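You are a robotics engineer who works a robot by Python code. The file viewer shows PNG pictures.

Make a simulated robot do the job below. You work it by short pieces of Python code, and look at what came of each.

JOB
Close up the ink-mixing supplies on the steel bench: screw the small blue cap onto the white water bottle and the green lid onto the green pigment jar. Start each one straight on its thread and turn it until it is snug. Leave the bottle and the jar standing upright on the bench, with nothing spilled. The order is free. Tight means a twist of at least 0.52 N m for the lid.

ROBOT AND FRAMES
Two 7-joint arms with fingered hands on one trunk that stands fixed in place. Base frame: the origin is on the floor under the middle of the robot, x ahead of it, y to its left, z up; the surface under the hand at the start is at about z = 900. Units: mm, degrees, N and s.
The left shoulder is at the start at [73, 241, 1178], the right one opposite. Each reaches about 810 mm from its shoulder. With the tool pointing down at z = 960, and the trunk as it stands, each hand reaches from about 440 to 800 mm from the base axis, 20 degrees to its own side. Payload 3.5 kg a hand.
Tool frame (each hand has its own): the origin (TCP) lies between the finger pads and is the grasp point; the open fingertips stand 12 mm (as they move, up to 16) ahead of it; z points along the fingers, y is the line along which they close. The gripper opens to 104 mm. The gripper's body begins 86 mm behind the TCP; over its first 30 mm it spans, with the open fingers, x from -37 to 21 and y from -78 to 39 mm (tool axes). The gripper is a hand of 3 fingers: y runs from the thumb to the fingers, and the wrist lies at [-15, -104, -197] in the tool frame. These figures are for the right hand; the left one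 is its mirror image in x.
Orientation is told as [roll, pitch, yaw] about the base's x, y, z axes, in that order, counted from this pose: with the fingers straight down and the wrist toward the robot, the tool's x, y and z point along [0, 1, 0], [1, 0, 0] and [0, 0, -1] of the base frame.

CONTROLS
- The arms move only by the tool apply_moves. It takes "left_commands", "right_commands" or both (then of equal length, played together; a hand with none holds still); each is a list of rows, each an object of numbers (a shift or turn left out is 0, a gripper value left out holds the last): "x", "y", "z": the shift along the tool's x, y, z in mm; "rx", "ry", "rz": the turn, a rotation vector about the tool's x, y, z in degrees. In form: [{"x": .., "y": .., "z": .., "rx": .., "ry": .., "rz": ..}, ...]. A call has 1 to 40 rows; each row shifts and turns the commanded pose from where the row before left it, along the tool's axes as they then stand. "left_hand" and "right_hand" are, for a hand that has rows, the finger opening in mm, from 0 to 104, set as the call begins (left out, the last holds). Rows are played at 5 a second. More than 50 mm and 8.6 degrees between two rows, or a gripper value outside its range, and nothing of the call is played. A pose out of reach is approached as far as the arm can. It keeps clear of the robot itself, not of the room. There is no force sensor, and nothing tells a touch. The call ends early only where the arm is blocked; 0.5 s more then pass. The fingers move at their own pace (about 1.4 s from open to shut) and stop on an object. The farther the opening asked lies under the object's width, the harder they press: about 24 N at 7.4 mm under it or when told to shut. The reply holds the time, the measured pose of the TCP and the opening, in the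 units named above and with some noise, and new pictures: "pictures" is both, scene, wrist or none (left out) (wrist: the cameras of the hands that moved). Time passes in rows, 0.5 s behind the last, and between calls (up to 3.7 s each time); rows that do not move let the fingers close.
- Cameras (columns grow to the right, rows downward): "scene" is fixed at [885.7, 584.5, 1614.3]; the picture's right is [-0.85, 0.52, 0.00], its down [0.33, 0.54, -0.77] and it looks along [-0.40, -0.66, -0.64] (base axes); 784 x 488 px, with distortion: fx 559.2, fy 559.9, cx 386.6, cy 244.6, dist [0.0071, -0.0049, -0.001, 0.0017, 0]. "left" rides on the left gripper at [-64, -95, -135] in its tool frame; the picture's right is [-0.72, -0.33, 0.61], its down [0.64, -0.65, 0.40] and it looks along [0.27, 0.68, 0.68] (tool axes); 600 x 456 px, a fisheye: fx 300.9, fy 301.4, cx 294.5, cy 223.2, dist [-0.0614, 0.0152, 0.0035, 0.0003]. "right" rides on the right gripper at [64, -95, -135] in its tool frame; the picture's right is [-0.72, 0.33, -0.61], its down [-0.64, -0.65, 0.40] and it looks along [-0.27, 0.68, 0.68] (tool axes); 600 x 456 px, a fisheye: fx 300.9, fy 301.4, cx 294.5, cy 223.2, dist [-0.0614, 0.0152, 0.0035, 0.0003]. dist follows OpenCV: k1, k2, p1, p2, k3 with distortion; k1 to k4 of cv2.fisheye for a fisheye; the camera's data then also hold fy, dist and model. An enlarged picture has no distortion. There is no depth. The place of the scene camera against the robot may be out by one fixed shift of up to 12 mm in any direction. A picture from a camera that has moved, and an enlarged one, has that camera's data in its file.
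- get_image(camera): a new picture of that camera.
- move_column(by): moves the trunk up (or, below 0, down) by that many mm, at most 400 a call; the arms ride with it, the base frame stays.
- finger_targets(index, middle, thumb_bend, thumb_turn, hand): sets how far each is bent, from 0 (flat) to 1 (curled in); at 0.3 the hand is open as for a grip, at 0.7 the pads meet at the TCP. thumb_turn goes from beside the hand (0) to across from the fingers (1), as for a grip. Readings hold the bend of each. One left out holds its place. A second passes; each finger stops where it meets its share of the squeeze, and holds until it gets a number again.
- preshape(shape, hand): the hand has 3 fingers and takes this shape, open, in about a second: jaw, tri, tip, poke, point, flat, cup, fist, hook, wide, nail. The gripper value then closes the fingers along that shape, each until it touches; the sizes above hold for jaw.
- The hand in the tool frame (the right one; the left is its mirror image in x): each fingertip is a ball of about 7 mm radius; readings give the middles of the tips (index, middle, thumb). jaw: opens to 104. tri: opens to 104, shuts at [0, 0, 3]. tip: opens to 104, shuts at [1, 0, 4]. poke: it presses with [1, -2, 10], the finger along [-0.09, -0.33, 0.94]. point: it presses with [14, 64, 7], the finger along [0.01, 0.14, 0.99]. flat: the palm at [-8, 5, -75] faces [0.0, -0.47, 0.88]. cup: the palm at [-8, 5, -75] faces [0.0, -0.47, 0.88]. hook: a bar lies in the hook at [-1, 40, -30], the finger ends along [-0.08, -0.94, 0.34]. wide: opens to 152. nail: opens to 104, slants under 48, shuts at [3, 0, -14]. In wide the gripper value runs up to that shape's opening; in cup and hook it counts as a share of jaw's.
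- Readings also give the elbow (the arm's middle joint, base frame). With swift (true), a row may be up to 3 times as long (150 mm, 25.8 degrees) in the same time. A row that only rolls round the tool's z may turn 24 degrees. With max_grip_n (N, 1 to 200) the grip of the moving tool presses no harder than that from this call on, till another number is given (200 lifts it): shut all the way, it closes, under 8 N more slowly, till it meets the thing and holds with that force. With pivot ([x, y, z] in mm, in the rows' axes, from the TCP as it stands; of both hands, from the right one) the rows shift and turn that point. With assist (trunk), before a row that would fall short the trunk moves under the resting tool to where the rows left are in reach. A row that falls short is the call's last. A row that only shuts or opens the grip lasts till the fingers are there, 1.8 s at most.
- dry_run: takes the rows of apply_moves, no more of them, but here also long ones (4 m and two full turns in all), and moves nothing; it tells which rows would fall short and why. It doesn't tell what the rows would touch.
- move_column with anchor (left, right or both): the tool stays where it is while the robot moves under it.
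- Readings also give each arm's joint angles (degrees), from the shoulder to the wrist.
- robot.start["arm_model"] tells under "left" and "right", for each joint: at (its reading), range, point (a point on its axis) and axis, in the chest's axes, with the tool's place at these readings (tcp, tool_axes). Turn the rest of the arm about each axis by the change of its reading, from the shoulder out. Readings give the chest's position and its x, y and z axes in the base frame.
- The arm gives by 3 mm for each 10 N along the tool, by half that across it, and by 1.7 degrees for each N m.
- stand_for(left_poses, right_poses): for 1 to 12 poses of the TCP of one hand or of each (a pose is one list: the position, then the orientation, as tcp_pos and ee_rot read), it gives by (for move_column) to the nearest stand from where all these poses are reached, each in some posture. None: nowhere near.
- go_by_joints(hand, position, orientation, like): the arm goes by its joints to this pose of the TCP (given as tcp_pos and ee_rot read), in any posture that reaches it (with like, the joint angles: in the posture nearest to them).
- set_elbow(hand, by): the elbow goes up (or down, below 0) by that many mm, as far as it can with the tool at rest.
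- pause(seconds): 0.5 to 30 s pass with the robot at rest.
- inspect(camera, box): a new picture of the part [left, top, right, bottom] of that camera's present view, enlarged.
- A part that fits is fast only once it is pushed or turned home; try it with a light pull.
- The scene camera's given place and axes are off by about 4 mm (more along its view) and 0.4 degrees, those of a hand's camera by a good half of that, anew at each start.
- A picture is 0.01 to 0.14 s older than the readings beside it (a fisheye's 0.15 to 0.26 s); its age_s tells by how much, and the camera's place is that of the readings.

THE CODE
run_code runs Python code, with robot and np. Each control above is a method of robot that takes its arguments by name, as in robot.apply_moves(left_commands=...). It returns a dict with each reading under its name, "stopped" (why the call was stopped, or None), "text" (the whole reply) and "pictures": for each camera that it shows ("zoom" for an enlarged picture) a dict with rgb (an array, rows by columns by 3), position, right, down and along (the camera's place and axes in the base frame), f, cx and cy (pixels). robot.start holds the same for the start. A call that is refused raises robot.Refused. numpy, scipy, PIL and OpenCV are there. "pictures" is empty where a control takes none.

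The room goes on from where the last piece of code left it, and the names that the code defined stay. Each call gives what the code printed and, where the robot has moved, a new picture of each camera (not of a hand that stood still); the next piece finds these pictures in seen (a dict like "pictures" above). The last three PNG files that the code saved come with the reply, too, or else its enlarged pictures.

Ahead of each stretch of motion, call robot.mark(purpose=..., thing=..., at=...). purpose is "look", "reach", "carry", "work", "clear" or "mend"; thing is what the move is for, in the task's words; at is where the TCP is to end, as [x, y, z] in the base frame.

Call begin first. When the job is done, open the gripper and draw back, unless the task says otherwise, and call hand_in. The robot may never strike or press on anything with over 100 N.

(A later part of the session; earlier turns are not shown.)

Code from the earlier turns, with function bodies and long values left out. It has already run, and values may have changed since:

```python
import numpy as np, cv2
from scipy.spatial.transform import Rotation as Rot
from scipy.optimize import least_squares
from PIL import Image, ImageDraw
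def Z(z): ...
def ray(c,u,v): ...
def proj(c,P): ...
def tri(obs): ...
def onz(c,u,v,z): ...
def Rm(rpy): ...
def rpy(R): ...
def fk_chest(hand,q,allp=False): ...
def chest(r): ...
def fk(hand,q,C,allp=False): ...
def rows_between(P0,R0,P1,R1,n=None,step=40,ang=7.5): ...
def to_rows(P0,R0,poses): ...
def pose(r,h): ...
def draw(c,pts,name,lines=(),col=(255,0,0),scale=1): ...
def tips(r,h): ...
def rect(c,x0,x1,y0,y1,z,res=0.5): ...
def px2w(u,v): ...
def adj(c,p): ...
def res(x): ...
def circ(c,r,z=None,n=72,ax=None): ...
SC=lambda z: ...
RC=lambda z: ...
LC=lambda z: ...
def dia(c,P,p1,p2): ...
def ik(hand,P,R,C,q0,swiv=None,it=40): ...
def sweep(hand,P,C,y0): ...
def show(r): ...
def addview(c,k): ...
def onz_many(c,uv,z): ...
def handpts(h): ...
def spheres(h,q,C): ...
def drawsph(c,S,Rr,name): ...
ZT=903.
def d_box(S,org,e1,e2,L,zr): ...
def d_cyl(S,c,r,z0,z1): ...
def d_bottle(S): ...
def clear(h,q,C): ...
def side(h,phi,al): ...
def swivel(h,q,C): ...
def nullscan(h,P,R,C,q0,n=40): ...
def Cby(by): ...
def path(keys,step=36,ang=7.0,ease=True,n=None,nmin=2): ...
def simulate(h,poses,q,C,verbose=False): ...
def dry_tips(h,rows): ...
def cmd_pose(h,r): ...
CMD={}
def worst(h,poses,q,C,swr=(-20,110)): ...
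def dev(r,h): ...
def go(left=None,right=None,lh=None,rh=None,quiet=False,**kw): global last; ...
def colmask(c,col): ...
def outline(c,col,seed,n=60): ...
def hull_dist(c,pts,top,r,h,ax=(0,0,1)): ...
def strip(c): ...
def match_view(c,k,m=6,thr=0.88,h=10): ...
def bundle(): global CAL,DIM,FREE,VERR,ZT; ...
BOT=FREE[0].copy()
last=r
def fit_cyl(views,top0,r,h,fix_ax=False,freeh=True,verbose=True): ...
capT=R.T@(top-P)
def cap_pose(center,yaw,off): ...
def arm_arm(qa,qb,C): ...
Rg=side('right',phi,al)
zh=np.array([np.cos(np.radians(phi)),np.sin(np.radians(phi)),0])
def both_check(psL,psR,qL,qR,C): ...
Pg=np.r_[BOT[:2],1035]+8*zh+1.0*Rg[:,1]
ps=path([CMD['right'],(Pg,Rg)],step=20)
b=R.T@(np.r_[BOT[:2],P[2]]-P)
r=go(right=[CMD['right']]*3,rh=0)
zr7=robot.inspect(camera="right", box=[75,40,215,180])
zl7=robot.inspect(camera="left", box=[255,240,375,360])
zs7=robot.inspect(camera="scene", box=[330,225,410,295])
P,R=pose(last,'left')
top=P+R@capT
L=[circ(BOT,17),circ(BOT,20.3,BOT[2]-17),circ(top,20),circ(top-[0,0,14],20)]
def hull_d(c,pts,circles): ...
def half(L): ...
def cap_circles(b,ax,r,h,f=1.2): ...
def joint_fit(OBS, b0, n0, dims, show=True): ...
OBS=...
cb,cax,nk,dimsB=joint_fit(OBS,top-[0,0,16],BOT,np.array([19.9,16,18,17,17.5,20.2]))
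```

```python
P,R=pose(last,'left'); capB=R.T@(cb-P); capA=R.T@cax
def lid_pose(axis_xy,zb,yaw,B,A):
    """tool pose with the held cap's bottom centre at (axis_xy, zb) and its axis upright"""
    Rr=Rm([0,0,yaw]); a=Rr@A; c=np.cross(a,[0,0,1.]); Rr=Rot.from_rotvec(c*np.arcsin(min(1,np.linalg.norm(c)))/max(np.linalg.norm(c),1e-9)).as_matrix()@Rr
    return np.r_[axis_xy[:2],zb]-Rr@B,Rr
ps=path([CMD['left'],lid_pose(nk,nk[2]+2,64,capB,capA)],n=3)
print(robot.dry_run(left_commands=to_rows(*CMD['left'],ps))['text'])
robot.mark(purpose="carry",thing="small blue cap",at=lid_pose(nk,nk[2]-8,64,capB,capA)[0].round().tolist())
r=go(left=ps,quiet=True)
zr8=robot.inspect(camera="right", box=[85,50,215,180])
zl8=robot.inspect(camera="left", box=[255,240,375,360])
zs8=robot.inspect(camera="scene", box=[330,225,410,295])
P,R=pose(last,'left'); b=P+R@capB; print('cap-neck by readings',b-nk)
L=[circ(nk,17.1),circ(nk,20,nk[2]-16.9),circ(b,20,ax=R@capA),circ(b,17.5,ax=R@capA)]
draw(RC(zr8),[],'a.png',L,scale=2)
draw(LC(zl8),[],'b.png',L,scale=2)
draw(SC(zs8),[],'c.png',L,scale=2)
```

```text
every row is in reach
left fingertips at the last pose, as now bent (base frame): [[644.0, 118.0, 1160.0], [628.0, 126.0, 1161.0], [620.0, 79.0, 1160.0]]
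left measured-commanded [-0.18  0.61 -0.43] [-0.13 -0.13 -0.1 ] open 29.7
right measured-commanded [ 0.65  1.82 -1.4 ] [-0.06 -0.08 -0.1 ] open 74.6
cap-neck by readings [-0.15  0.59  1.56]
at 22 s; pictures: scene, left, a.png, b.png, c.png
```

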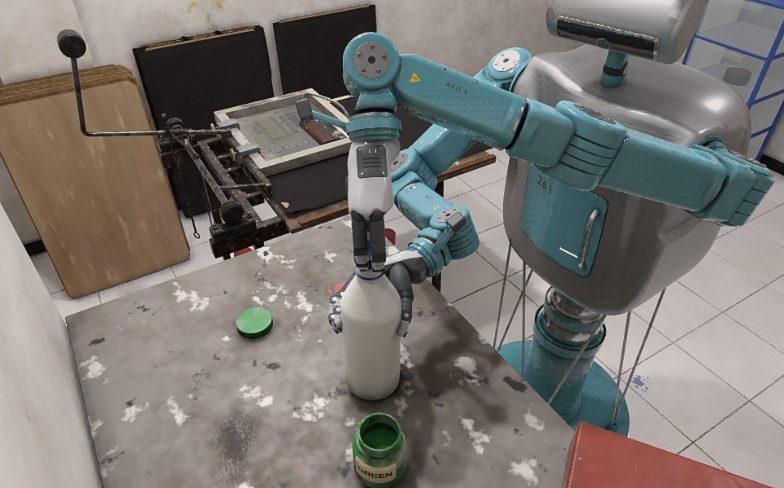

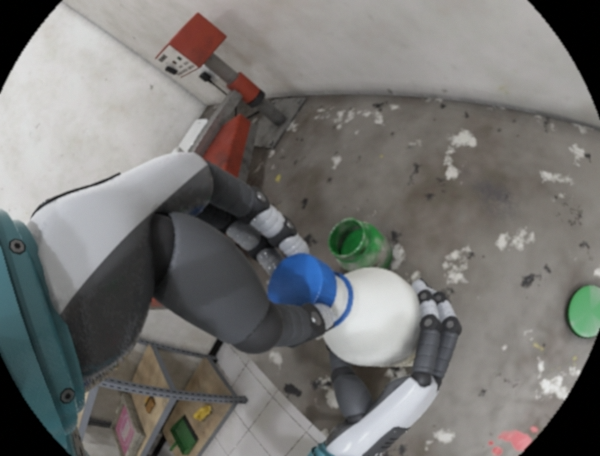

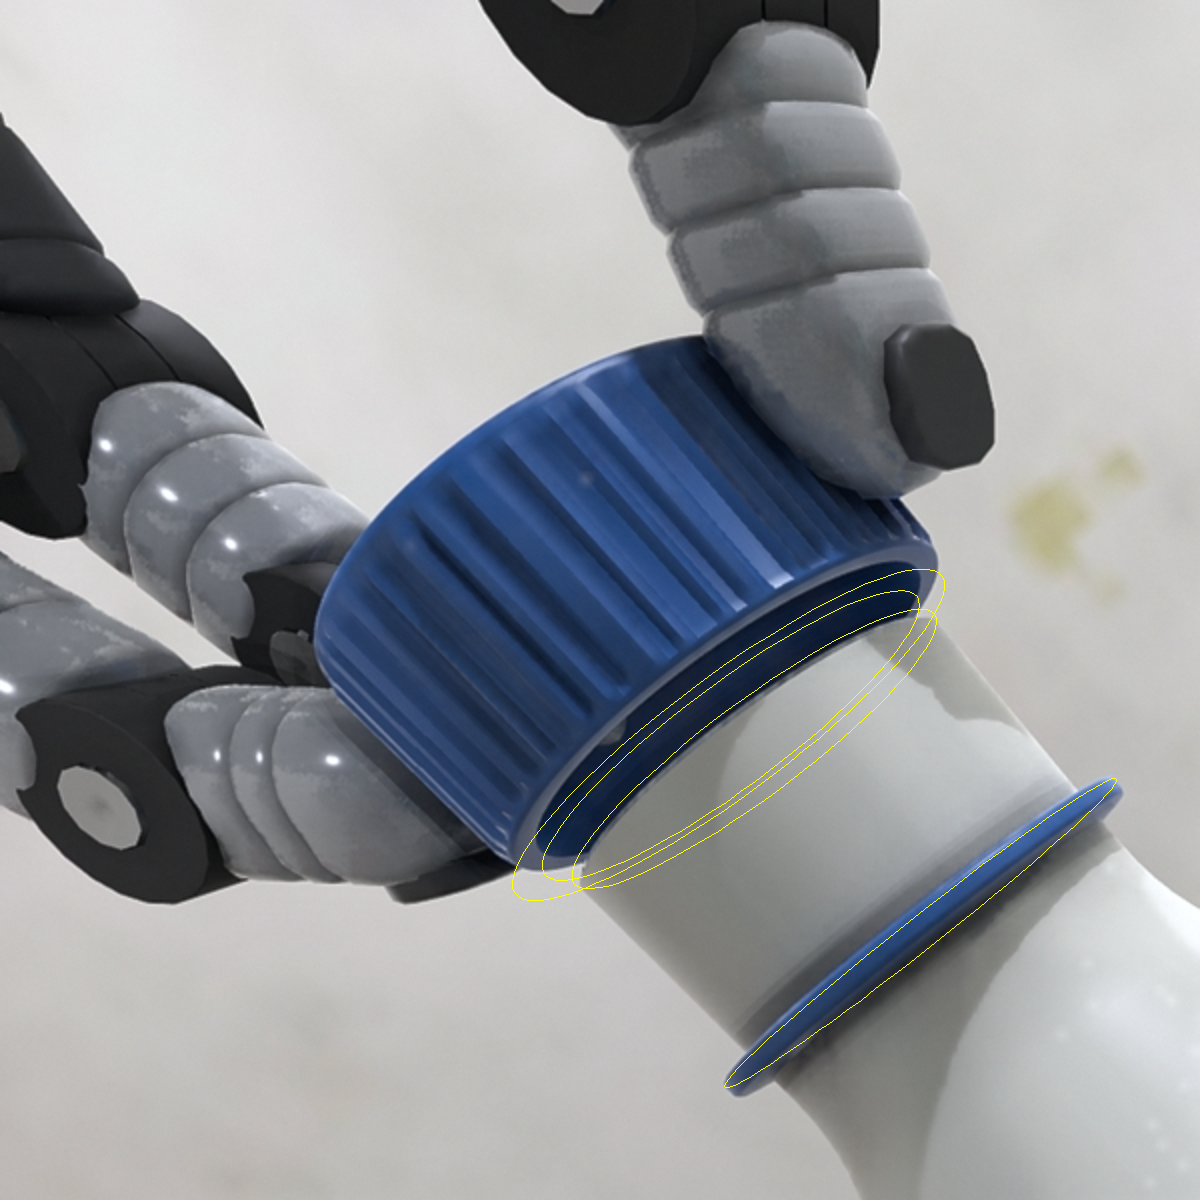

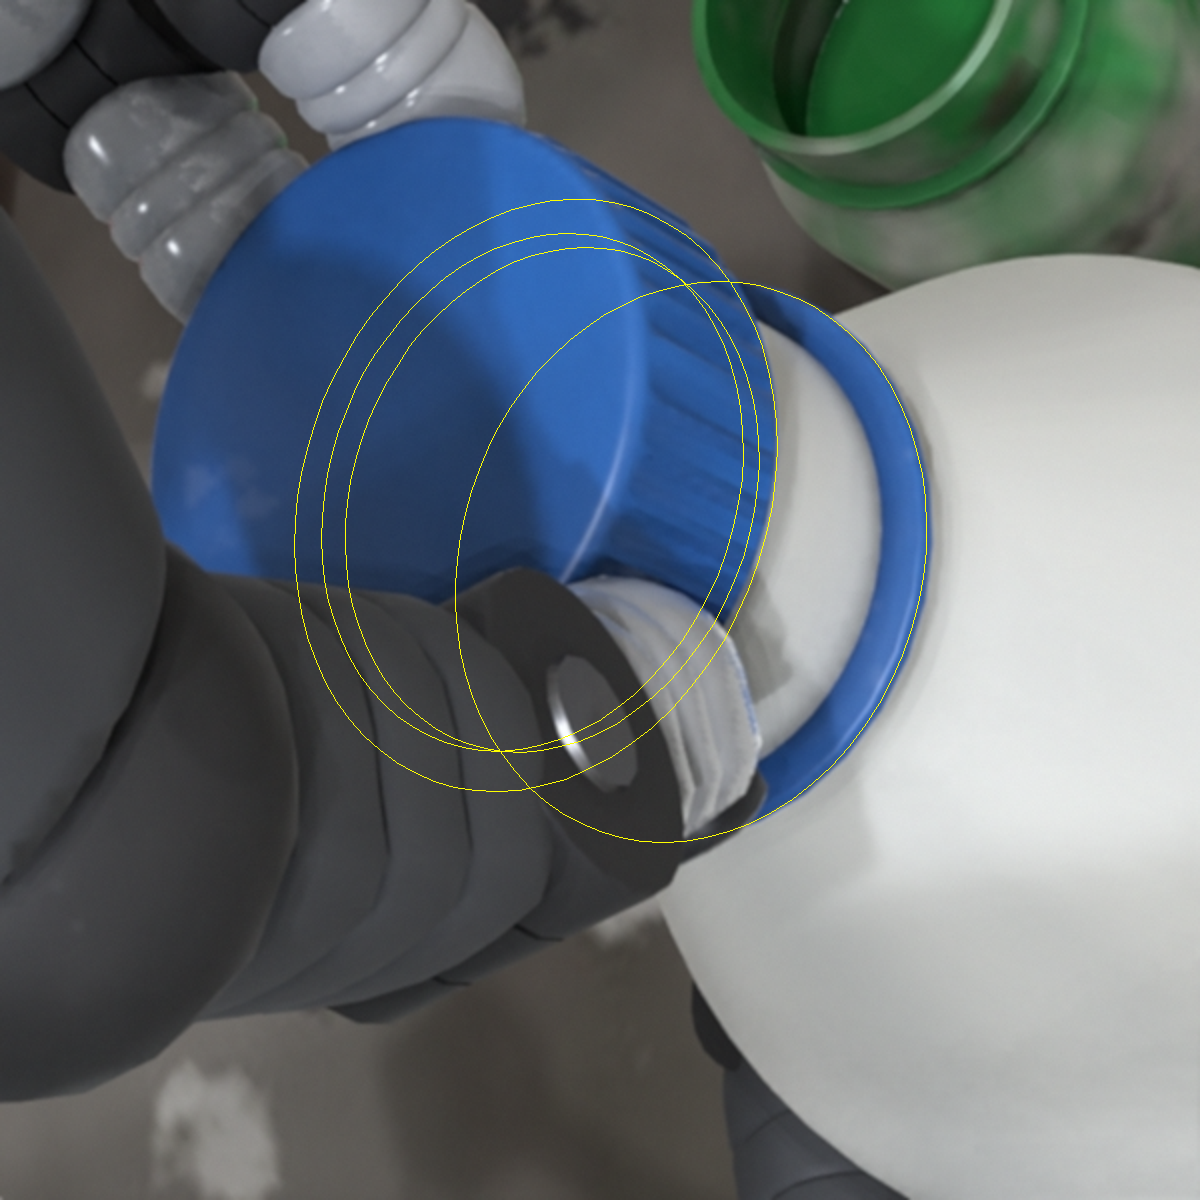

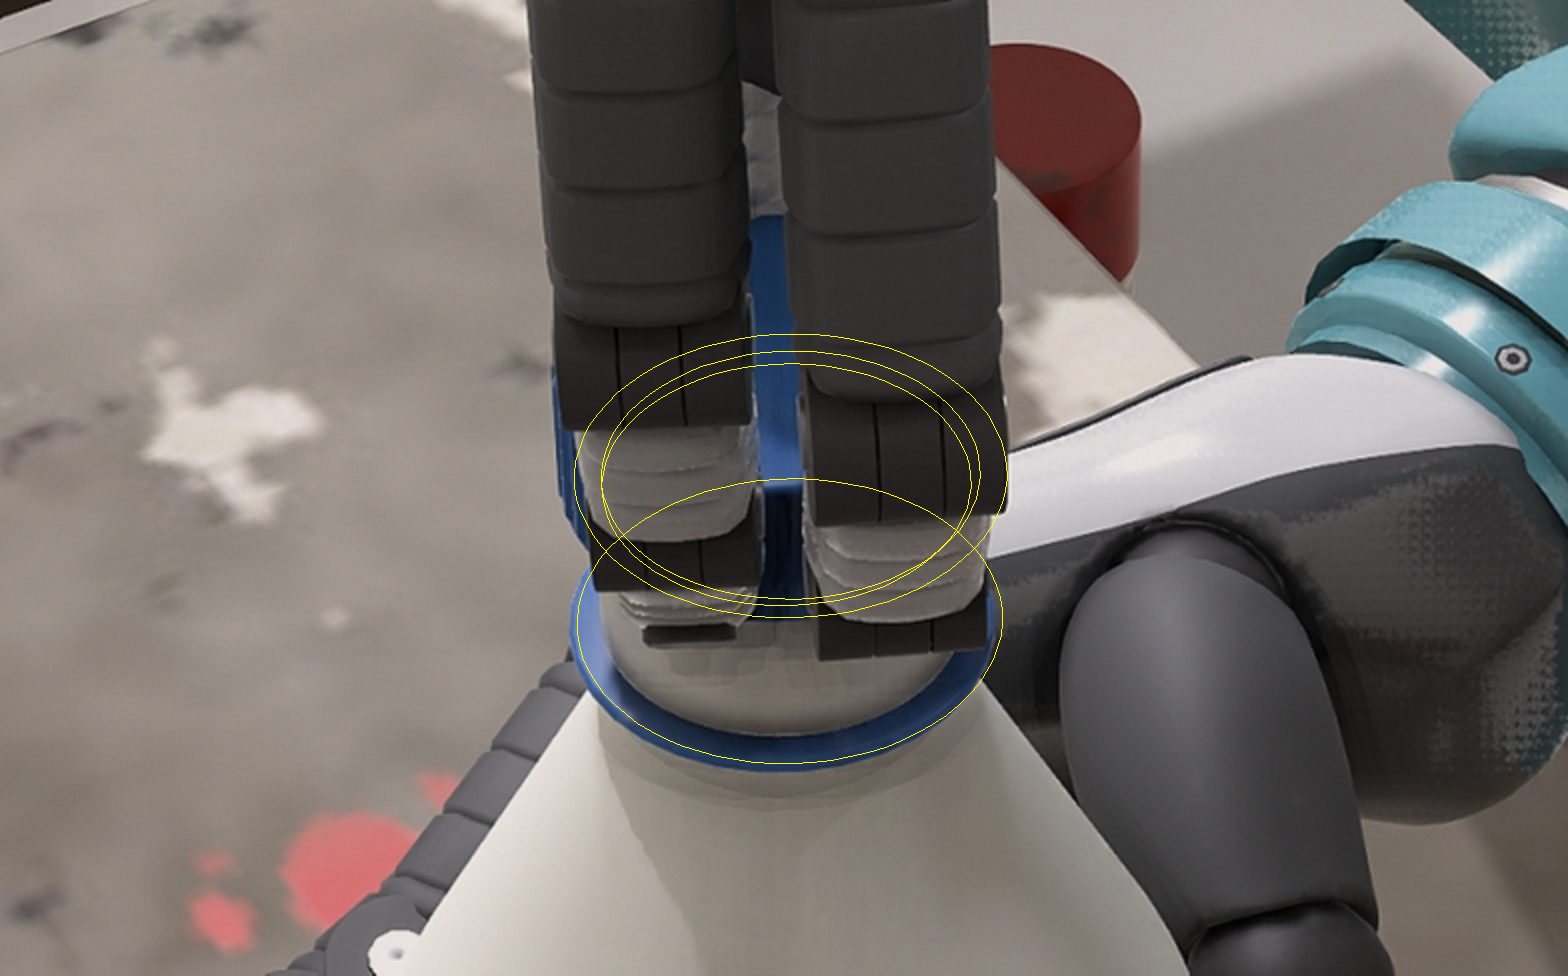

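```python
OBS2=[(RC(zr8),dict(cap=half([(938,560),(930,535),(905,502),(700,336),(650,343),(590,365),(520,400),(450,447),(390,502),(345,562),(318,620),(314,655),(330,690),(400,760),(495,855),(525,870),(560,868),(935,595)]),
   inner=half([(920,585),(912,565),(880,560),(830,573),(770,605),(700,652),(630,712),(575,775),(542,828),(540,852),(565,857)]),
   neck=half([(583,893),(660,968),(740,1040),(945,622),(1010,708),(1070,785),(590,862),(620,817),(680,757),(750,702),(820,655),(880,625)]),ring=half([(725,1090),(1123,790)]))),
 (LC(zl8),dict(cap=OBS[1][1]['cap'],ring=half([(760,286),(830,315),(890,385),(922,470),(927,560),(910,650),(870,725),(815,785),(770,813)]))),
 (SC(zs8),dict(cap=half([(553,380),(558,490),(770,215),(785,617)]),ring=OBS[2][1]['ring']))]
cb,cax,nk2,dimsB=joint_fit(OBS2,nk+[0,0,3],nk,dimsB,show=False)
Pc,Rc=CMD['left']; print('in commanded tool',Rc.T@(cb-Pc),Rc.T@cax,'before',capB,capA)
```

```text
cap bottom [ 623.39  101.35 1151.7 ] tilt [0.98 0.7 ] +- [0.47 0.33] neck [ 622.6   101.57 1148.21] neck tilt [-0.02  0.02] 
rel [ 0.8  -0.22  3.48] +- [0.18 0.14 0.16] dims [19.79 15.55 17.45 16.72 16.14 19.99] rms 0.8772147810601023
in commanded tool [ 4.37 -3.34 11.87] [-0.01  0.04 -1.  ] before [ 4.26 -2.17 12.69] [ 0.    0.02 -1.  ]
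at 22 s; pictures: none, as the robot has not moved
```

```python
Pc,Rc=CMD['left']
ps=[(Pc+[-0.7,0.3,-2],Rc),(Pc+[-0.7,0.3,-5],Rc),(Pc+[-0.7,0.3,-8],Rc),(Pc+[-0.7,0.3,-10.5],Rc)]
r=go(left=ps,quiet=True); print(r['left_fingertips'])
def lookB(name='a.png'):
    a=robot.inspect(camera="right", box=[85,50,215,180]); b=robot.inspect(camera="left", box=[255,240,375,360]); c=robot.inspect(camera="scene", box=[330,225,410,295])
    cc=np.zeros((600,600,3),np.uint8); cc[:488]=Z(c)['rgb'][:,92:692]
    Image.fromarray(np.hstack([Z(a)['rgb'],Z(b)['rgb'],cc])).save(name); return a,b,c
zz1=lookB()
```

```text
left measured-commanded [-0.98  1.11 -0.83] [-0.09 -0.04 -0.1 ] open 28.7
right measured-commanded [ 0.85  2.22 -0.4 ] [-0.13 -0.15 -0.1 ] open 74.5
[[-4.9, 20.5, 4.8], [10.9, 20.7, 4.2], [-2.3, -24.8, 3.3]]
at 23 s; pictures: scene, left, a.png
```

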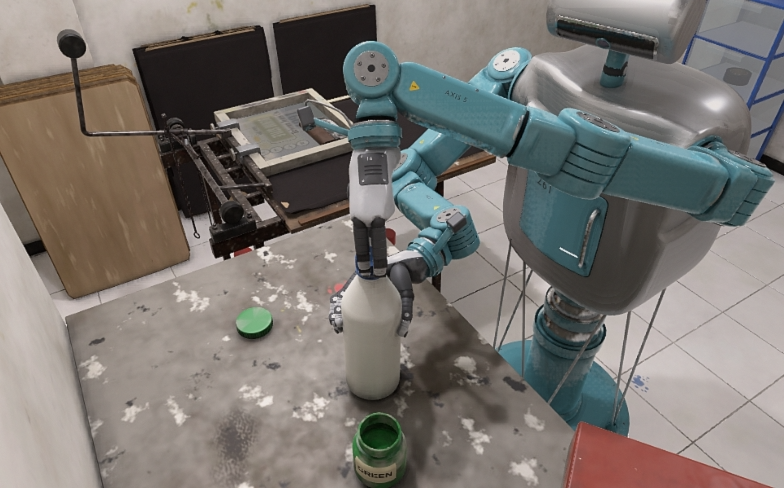

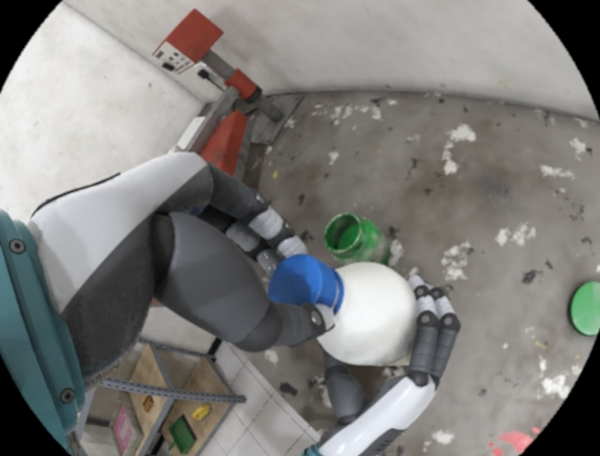

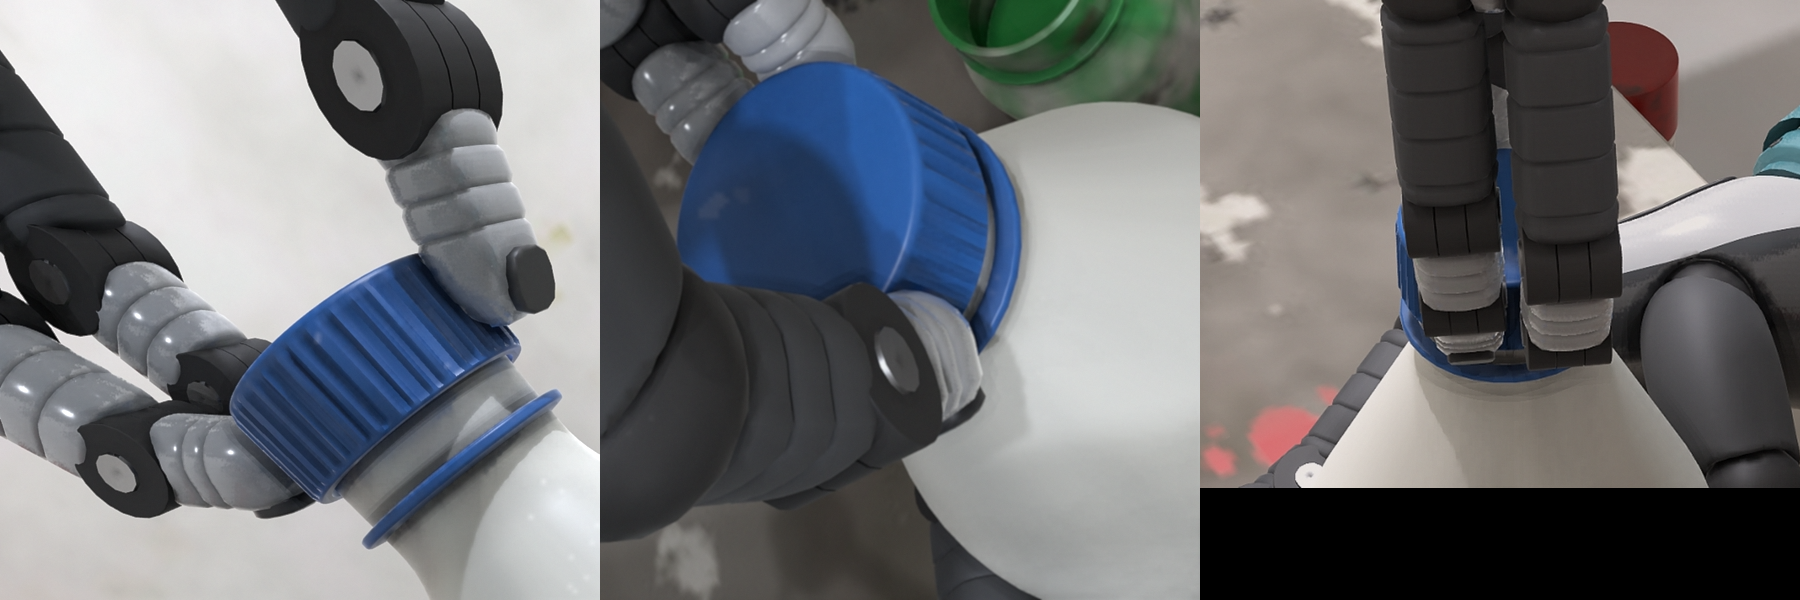

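```python
def profile(c,ctr,r,z0,z1,az=0):
    """colour along the near side line of an upright cylinder, by height"""
    c=Z(c); d=c['position'][:2]-ctr[:2]; a=np.arctan2(d[1],d[0])+np.radians(az)
    zs=np.arange(z0,z1,0.05); P=np.stack([np.full_like(zs,ctr[0]+r*np.cos(a)),np.full_like(zs,ctr[1]+r*np.sin(a)),zs],1)
    uv=proj(c,P).astype(np.float32); col=cv2.remap(c['rgb'],uv[:,:1].copy(),uv[:,1:].copy(),cv2.INTER_LINEAR)[:,0].astype(float)
    return zs,col
def blue_edges(c,az=0):
    zs,col=profile(c,nk,19.9,nk[2]-24,nk[2]+24,az); m=(col[:,2]-col[:,0])>18
    return np.round(zs[1:][m[1:]!=m[:-1]]-nk[2],2)
print(blue_edges(RC(zr8)),blue_edges(RC(zz1[0])))
Pc,Rc=CMD['left']
r=go(left=[(Pc+[0,0,-2],Rc),(Pc+[0,0,-4],Rc)],quiet=True); print(r['left_fingertips'])
zz2=lookB(); print(blue_edges(RC(zz2[0])))
```

```text
[-18.55 -16.05  -0.8   18.8 ] [-18.2  -15.7   -8.95   7.25]
left measured-commanded [ 0.42 -0.79  3.27] [ 0.   -0.08 -0.1 ] open 28.6
right measured-commanded [ 0.75  2.02 -0.5 ] [-0.06 -0.08 -0.3 ] open 74.5
[[-5.9, 20.1, 2.7], [10.9, 20.7, 4.2], [-0.8, -25.0, 3.2]]
[-18.3 -15.8 -10.1   6. ]
at 24 s; pictures: scene, a.png
```

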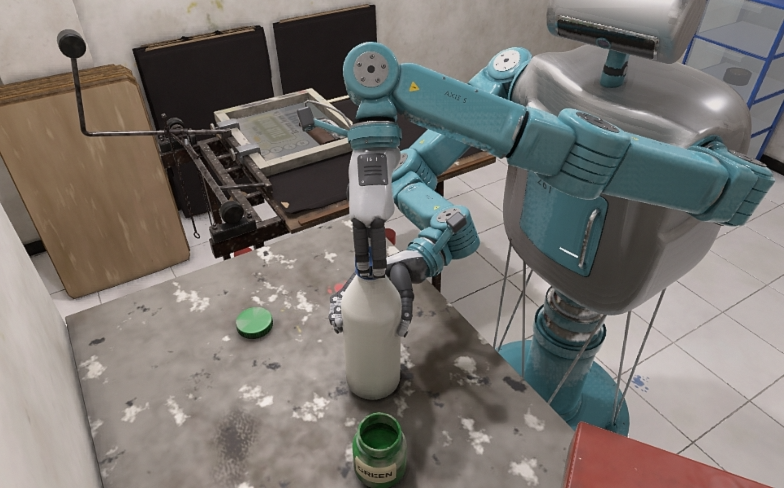

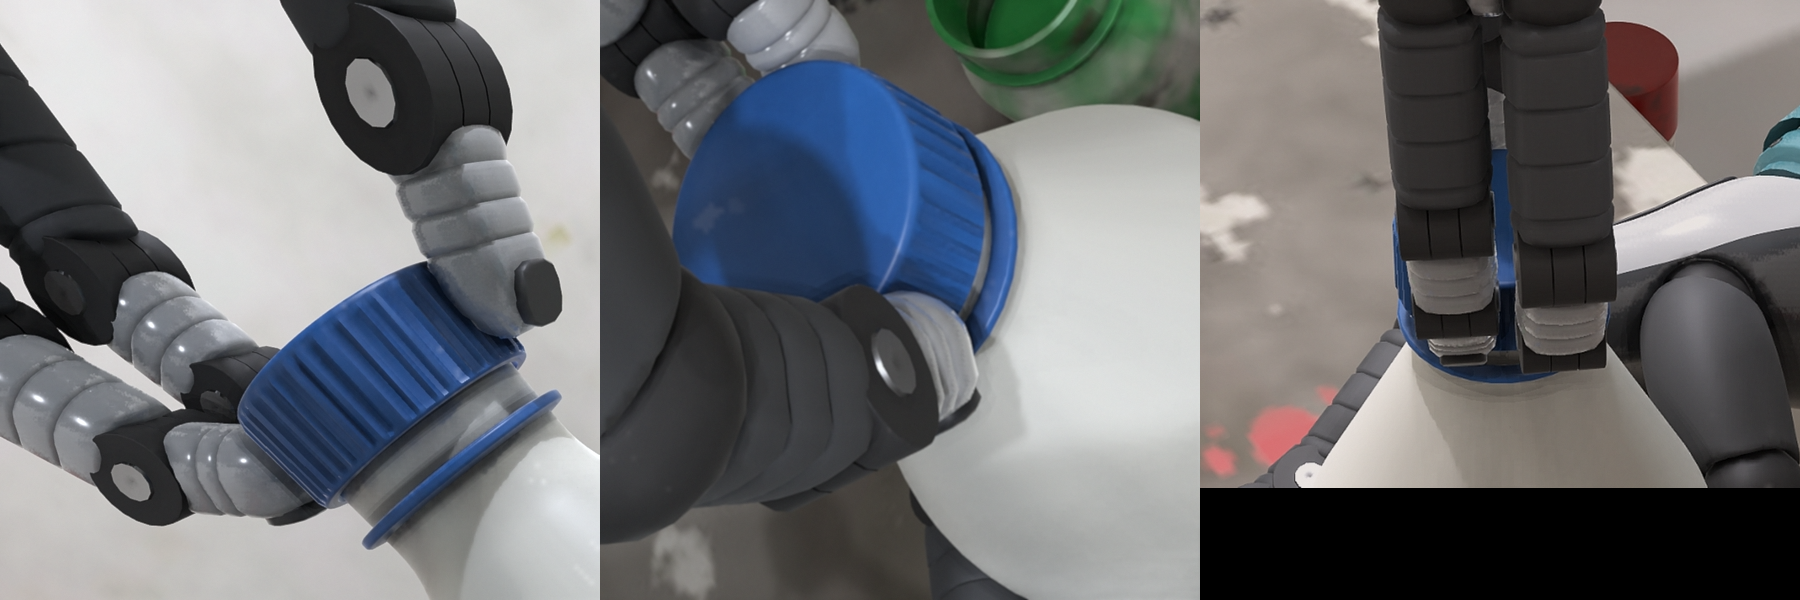

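```python
def rz(a): return Rot.from_rotvec([0,0,np.radians(a)]).as_matrix()
def ease(total,mx=8.3):
    n=max(2,int(np.ceil(abs(total)/mx+1.4))); w=np.ones(n)
    if n>=5: w[0]=w[-1]=0.45; w[1]=w[-2]=0.85
    elif n>=3: w[0]=w[-1]=0.65
    return np.cumsum(w)/w.sum()
def turn(P0,R0,axis,deg,shift=(0,0,0),mx=8.3):
    c=np.r_[axis[:2],P0[2]]
    return [(c+rz(deg*u)@(P0-c)+np.array(shift,float)*u,rz(deg*u)@R0) for u in ease(deg,mx)]
Pc,Rc=CMD['left']; Bc=np.array([3.9,-2.4,12.7]); axc=Pc+Rc@Bc; print(axc,nk)
HIST=[pose(last,'left')]
ps=turn(Pc,Rc,axc,-144,shift=(0.6,0,-0.3))
d=robot.dry_run(left_commands=to_rows(*CMD['left'],ps)); print(len(ps),d['text']); assert 'every row is in reach' in d['text']
simulate('left',ps,last['left_joint angles'],chest(last))
robot.mark(purpose="work",thing="small blue cap",at=ps[-1][0].round().tolist())
r=go(left=ps); HIST.append(pose(last,'left'))
zz3=lookB(); print([blue_edges(RC(zz3[0]),a) for a in (-40,0,40)])
```

```text
[ 623.53  102.3  1136.38] [ 624.01  102.37 1148.9 ]
19 every row is in reach
left fingertips at the last pose, as now bent (base frame): [[619.0, 79.0, 1145.0], [636.0, 81.0, 1145.0], [616.0, 124.0, 1145.0]]
left rows 19 max ik err 0.0 {'dryer': 156, 'table': 255, 'bottle': 27}
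t: 27.8
left_tcp_pos: [620.4, 99.3, 1149.9]
left_ee_rot: [0.1, -1.8, -80.0]
left_opening: 27.8
left_shape: jaw
left_bend: [0.6, 0.59, 0.57, 1.0]
left_fingertips: [[-7.1, 19.6, 4.3], [10.9, 20.7, 4.2], [1.4, -24.5, 3.4]]
left_joint angles: [112.0, 12.4, -61.5, 36.4, 103.0, -93.7, -48.7]
left_elbow: [371.0, 281.6, 1223.3]
right_tcp_pos: [631.2, 110.0, 1035.0]
right_ee_rot: [78.0, -0.1, -40.3]
right_opening: 74.3
right_shape: jaw
right_bend: [0.42, 0.41, 0.42, 0.99]
right_fingertips: [[4.8, 43.9, 3.8], [-10.4, 45.4, 4.2], [0.3, -44.2, 2.5]]
right_joint angles: [68.4, 3.7, -70.1, 92.3, -15.6, -70.2, 151.5]
right_elbow: [345.2, -233.0, 998.7]
left joints allow a turn about the tool's z of: [0.0, -150.0]
trunk travel left (down, up): [-245.0, 509.0]
chest position: [63.8, 0.4, 1152.3]
chest axes: [[0.9846, 0.0, -0.1749], [0.0, 1.0, 0.0001], [0.1749, -0.0001, 0.9846]]
left measured-commanded [-0.25 -0.23  1.07] [-0.53 -0.12  0.  ] open 27.8
right measured-commanded [0.45 1.22 0.  ] [-0.06 -0.08 -0.3 ] open 74.3
[array([-18.1 , -16.1 , -11.7 ,   4.05]), array([-18.2, -15.7, -11.6,   4.6]), array([-18.1 , -15.65, -11.4 ,   4.9 ])]
at 28 s; pictures: scene, left, a.png
```

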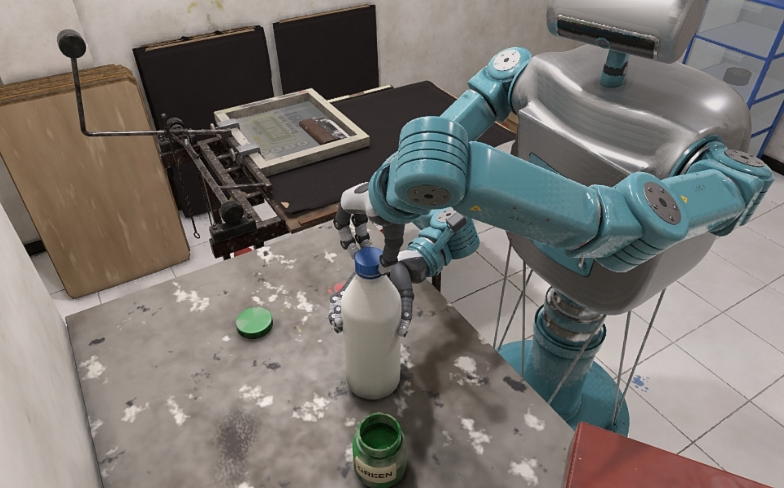

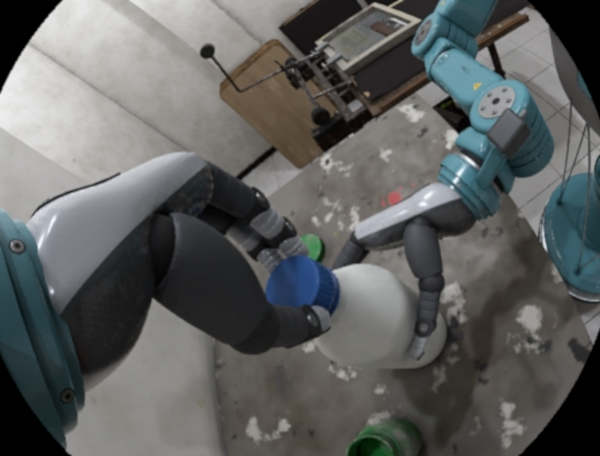

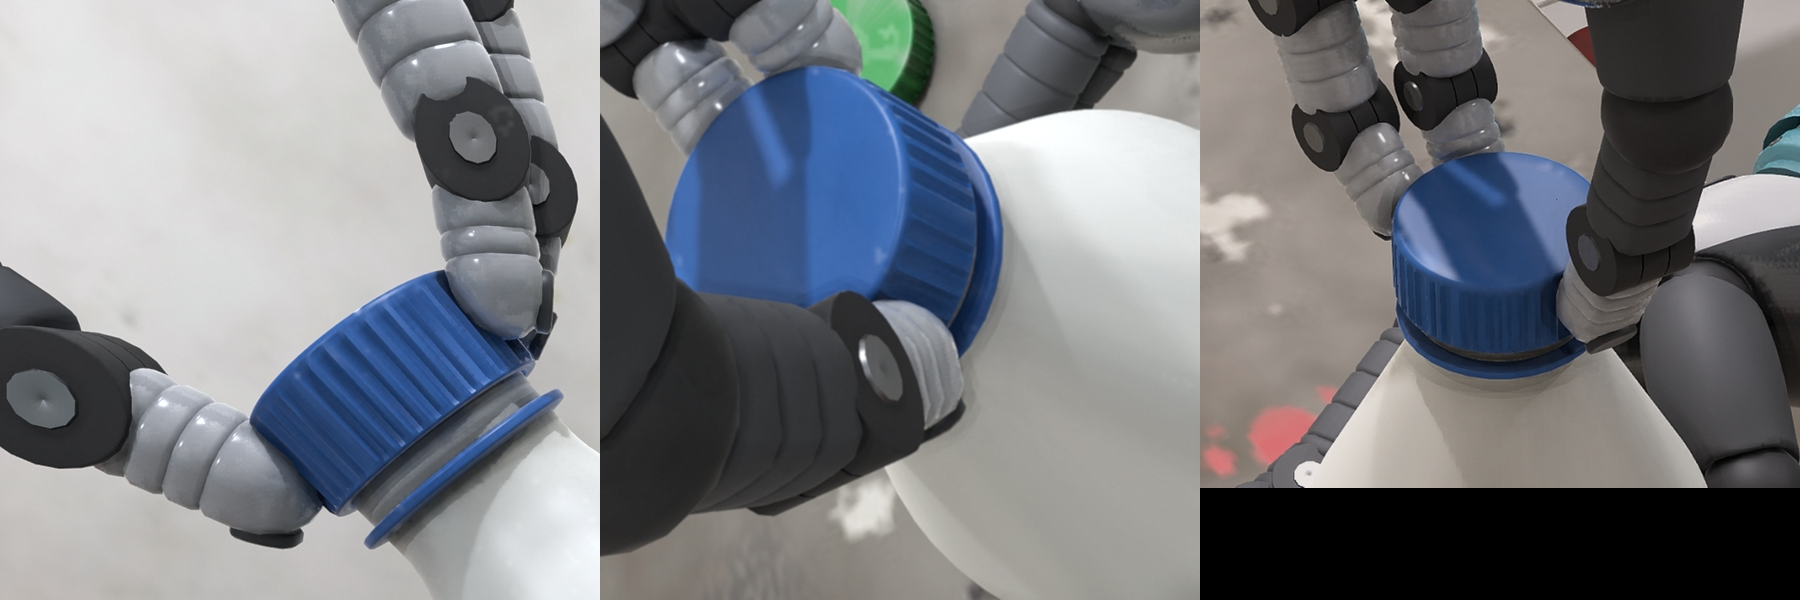

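```python
def swing_back(h,axis,B,yaw0,yaw1,z,mx=17):
    out=[]; P0,R0=CMD[h]
    def ps(y): Rr=Rm([0,0,y]); return np.r_[axis[:2],z]-Rr@np.r_[B[:2],0],Rr
    out.append((P0,R0)); out.append(ps(yaw0+3))
    for u in ease(yaw1-yaw0-3,mx): out.append(ps(yaw0+3+(yaw1-yaw0-3)*u))
    return out
def clean(rows):
    for w in rows:
        for k in w:
            if abs(w[k])<1e-6: w[k]=0.0
    return rows
_to_rows=to_rows
def to_rows(P0,R0,poses): return clean(_to_rows(P0,R0,poses))
AXB=np.array([624.2,102.3]); B2c=np.array([2.6,-1.5])
ps=swing_back('left',AXB,B2c,-80,65,1149.8)
rows=to_rows(*CMD['left'],ps); print(len(rows),rows[4])
d=robot.dry_run(left_commands=rows); print(d['text']); assert 'every row is in reach' in d['text']
robot.mark(purpose="reach",thing="small blue cap, new grip for the next turn",at=ps[-1][0].round().tolist())
r=go(left=ps,lh=56,quiet=True); print(r['left_tcp_pos'],r['left_ee_rot'],r['left_fingertips'])
zz4=lookB(); print([blue_edges(RC(zz4[0]),a) for a in (-40,0,40)])
```

```text
12 {'x': 0.5335334937214845, 'y': 0.677088922949428, 'z': 0.0, 'rx': 0.0, 'ry': 0.0, 'rz': -16.511627906976738}
every row is in reach
left fingertips at the last pose, as now bent (base frame): [[643.0, 117.0, 1146.0], [627.0, 126.0, 1146.0], [616.0, 80.0, 1147.0]]
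left measured-commanded [ 0.61  0.04 -0.4 ] [ 0.01 -0.22  0.3 ] open 54.9
right measured-commanded [ 0.85  1.72 -0.1 ] [ 0.01 -0.14 -0.1 ] open 74.3
[627.8, 102.6, 1149.4] [-0.2, -0.1, 65.3] [[-5.6, 34.8, 4.0], [10.3, 34.8, 3.7], [-0.2, -35.5, 3.1]]
[array([-18.  , -16.15, -11.6 ,   4.05]), array([-18.15, -15.7 , -11.6 ,   4.45]), array([-18.  , -15.85, -11.45,   4.55])]
at 32 s; pictures: scene, left, a.png
```

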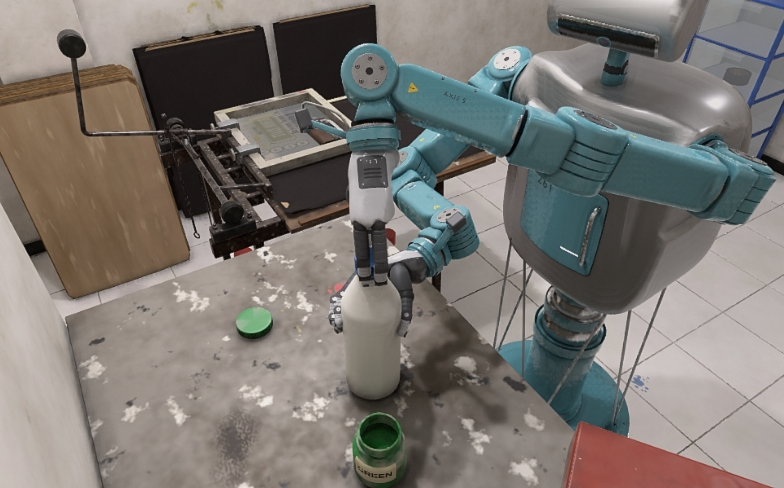

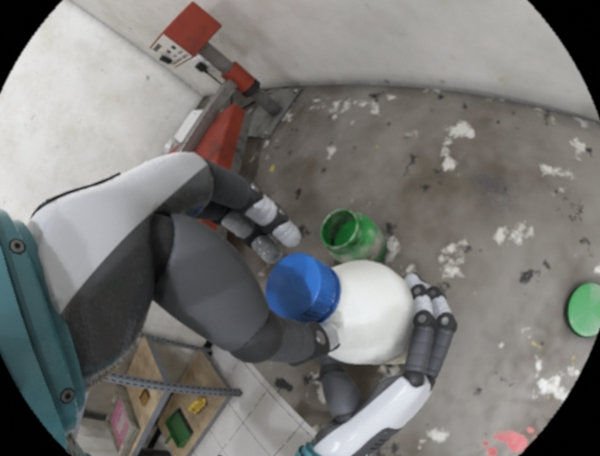

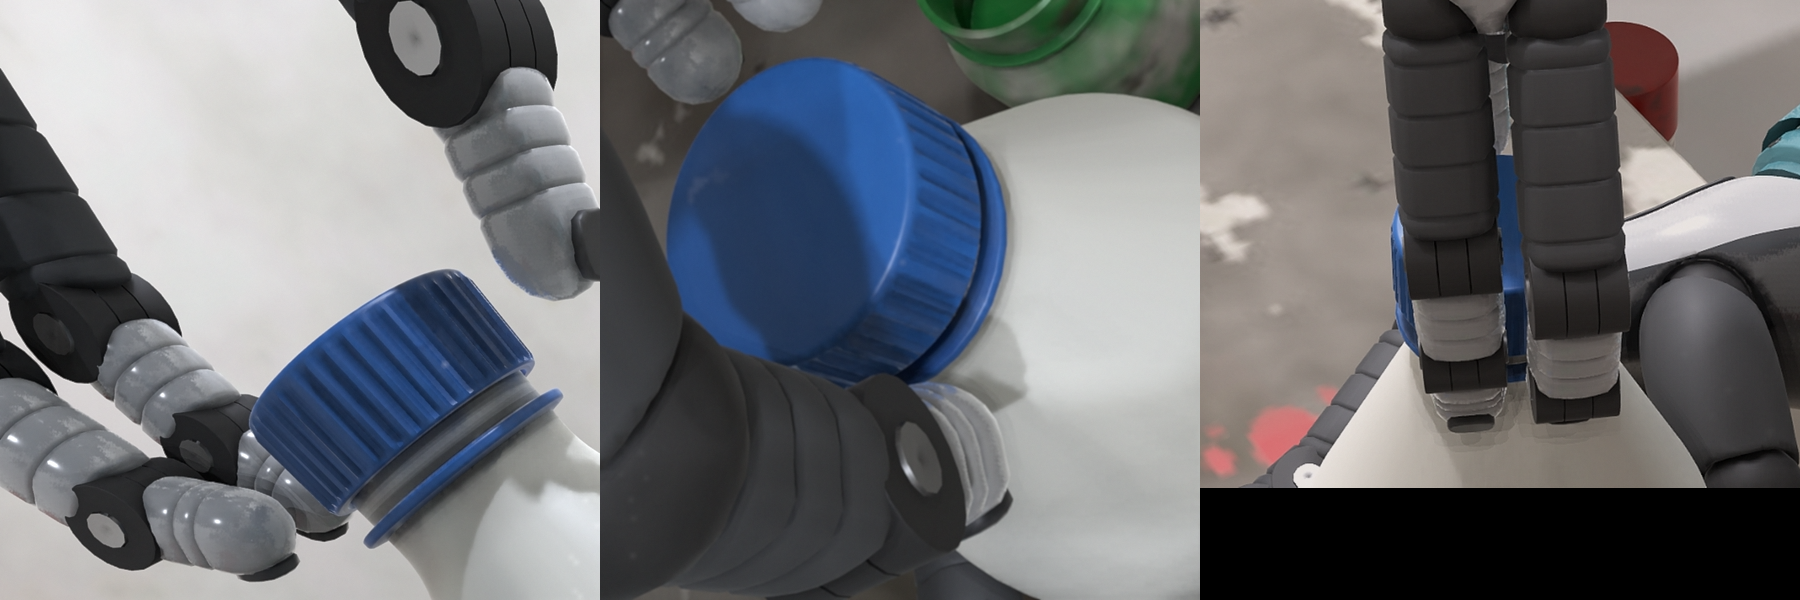

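```python
Pc,Rc=CMD['left']
ps=[(Pc,Rc)]*3+turn(Pc,Rc,AXB,-147,shift=(0,0,-1.6),mx=10)
d=robot.dry_run(left_commands=to_rows(*CMD['left'],ps)); print(len(ps),d['text']); assert 'every row is in reach' in d['text']
robot.mark(purpose="work",thing="small blue cap",at=ps[-1][0].round().tolist())
r=go(left=ps,lh=0,quiet=True); print(r['left_tcp_pos'],r['left_ee_rot'],r['left_fingertips'],r['right_fingertips'])
zz5=lookB(); print([blue_edges(RC(zz5[0]),a) for a in (-40,0,40)])
```

```text
20 every row is in reach
left fingertips at the last pose, as now bent (base frame): [[622.0, 65.0, 1144.0], [639.0, 67.0, 1144.0], [618.0, 136.0, 1145.0]]
left measured-commanded [-0.13 -0.65  0.1 ] [-0.49 -0.07  0.7 ] open 27.5
right measured-commanded [ 0.95  1.72 -0.4 ] [-0.05 -0.22 -1.1 ] open 71.8
[621.7, 99.8, 1148.3] [0.0, -0.5, -81.3] [[-6.4, 22.3, 3.9], [12.2, 20.4, 3.9], [-6.1, -24.8, 3.2]] [[6.7, 43.3, 3.8], [-11.7, 44.0, 3.9], [1.1, -43.4, 2.7]]
[array([-17.6 , -15.7 , -12.65,   3.25]), array([-17.65, -15.15, -12.35,   4.1 ]), array([-17.5 , -14.85, -12.05,   4.6 ])]
at 37 s; pictures: scene, left, a.png
```

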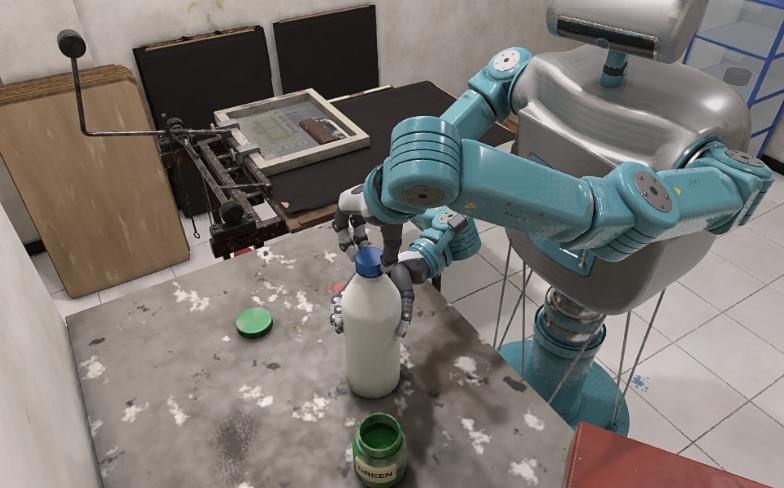

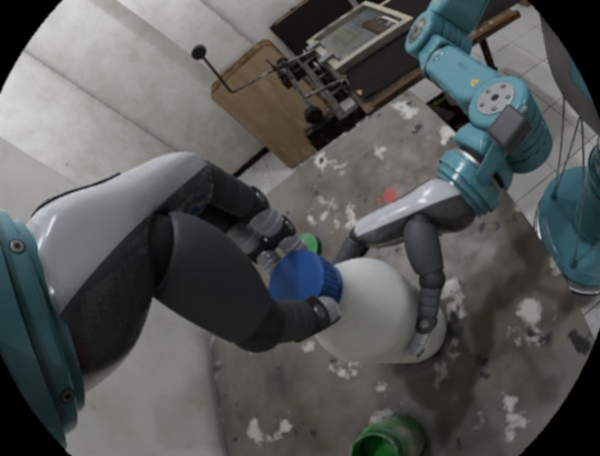

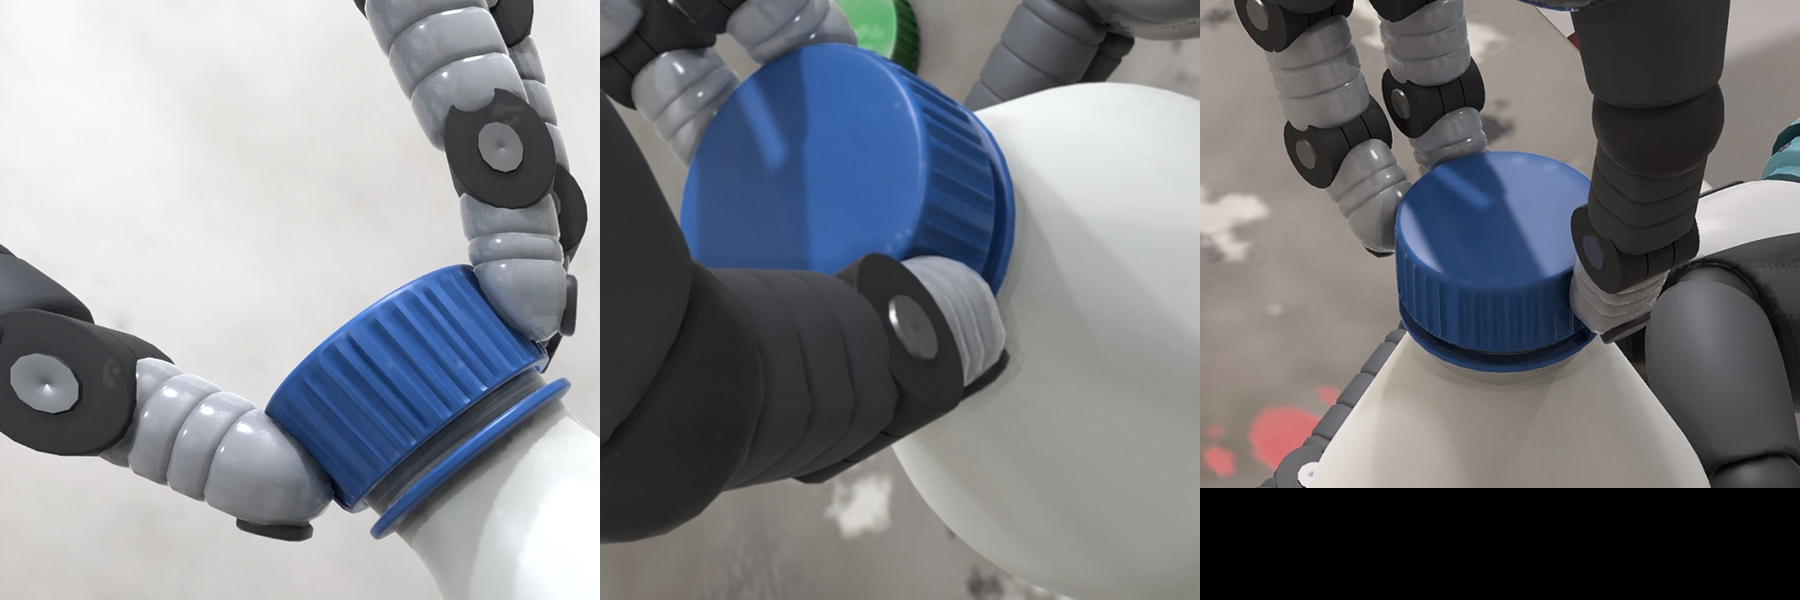

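```python
def unwrap(c,ctr,r,z0,z1,a0=-80,a1=80,da=0.25,dz=0.1,abs_az=None):
    c=Z(c); d=c['position'][:2]-ctr[:2]; ac=np.degrees(np.arctan2(d[1],d[0])) if abs_az is None else abs_az
    Aa,Zz=np.meshgrid(np.radians(ac+np.arange(a0,a1,da)),np.arange(z1,z0,-dz))
    P=np.stack([ctr[0]+r*np.cos(Aa).ravel(),ctr[1]+r*np.sin(Aa).ravel(),Zz.ravel()],1)
    uv=proj(c,P).reshape(Aa.shape+(2,)).astype(np.float32)
    return cv2.remap(c['rgb'],uv[...,0],uv[...,1],cv2.INTER_CUBIC)
def lab():
    return robot.inspect(camera="left", box=[300,230,480,400]),robot.inspect(camera="right", box=[300,270,460,430]),robot.inspect(camera="scene", box=[310,235,440,410])
lb5=lab()
Image.fromarray(np.vstack([unwrap(SC(z[2]),nk,19.9,nk[2]-19,nk[2]+6,abs_az=61) for z in (zz3,zz5)]+[unwrap(RC(z[0]),nk,19.9,nk[2]-19,nk[2]+6,abs_az=195) for z in (zz3,zz4,zz5)])).save('a.png')
Image.fromarray(Z(lb5[1])['rgb']).save('b.png')
draw(SC(lb5[2]),[],'c.png',[circ(BOT,41.5,ZT+4),circ(BOT,41.5,1072),circ(nk,20,nk[2]-17)],scale=2)
```

```text
at 37 s; pictures: a.png, b.png, c.png
```

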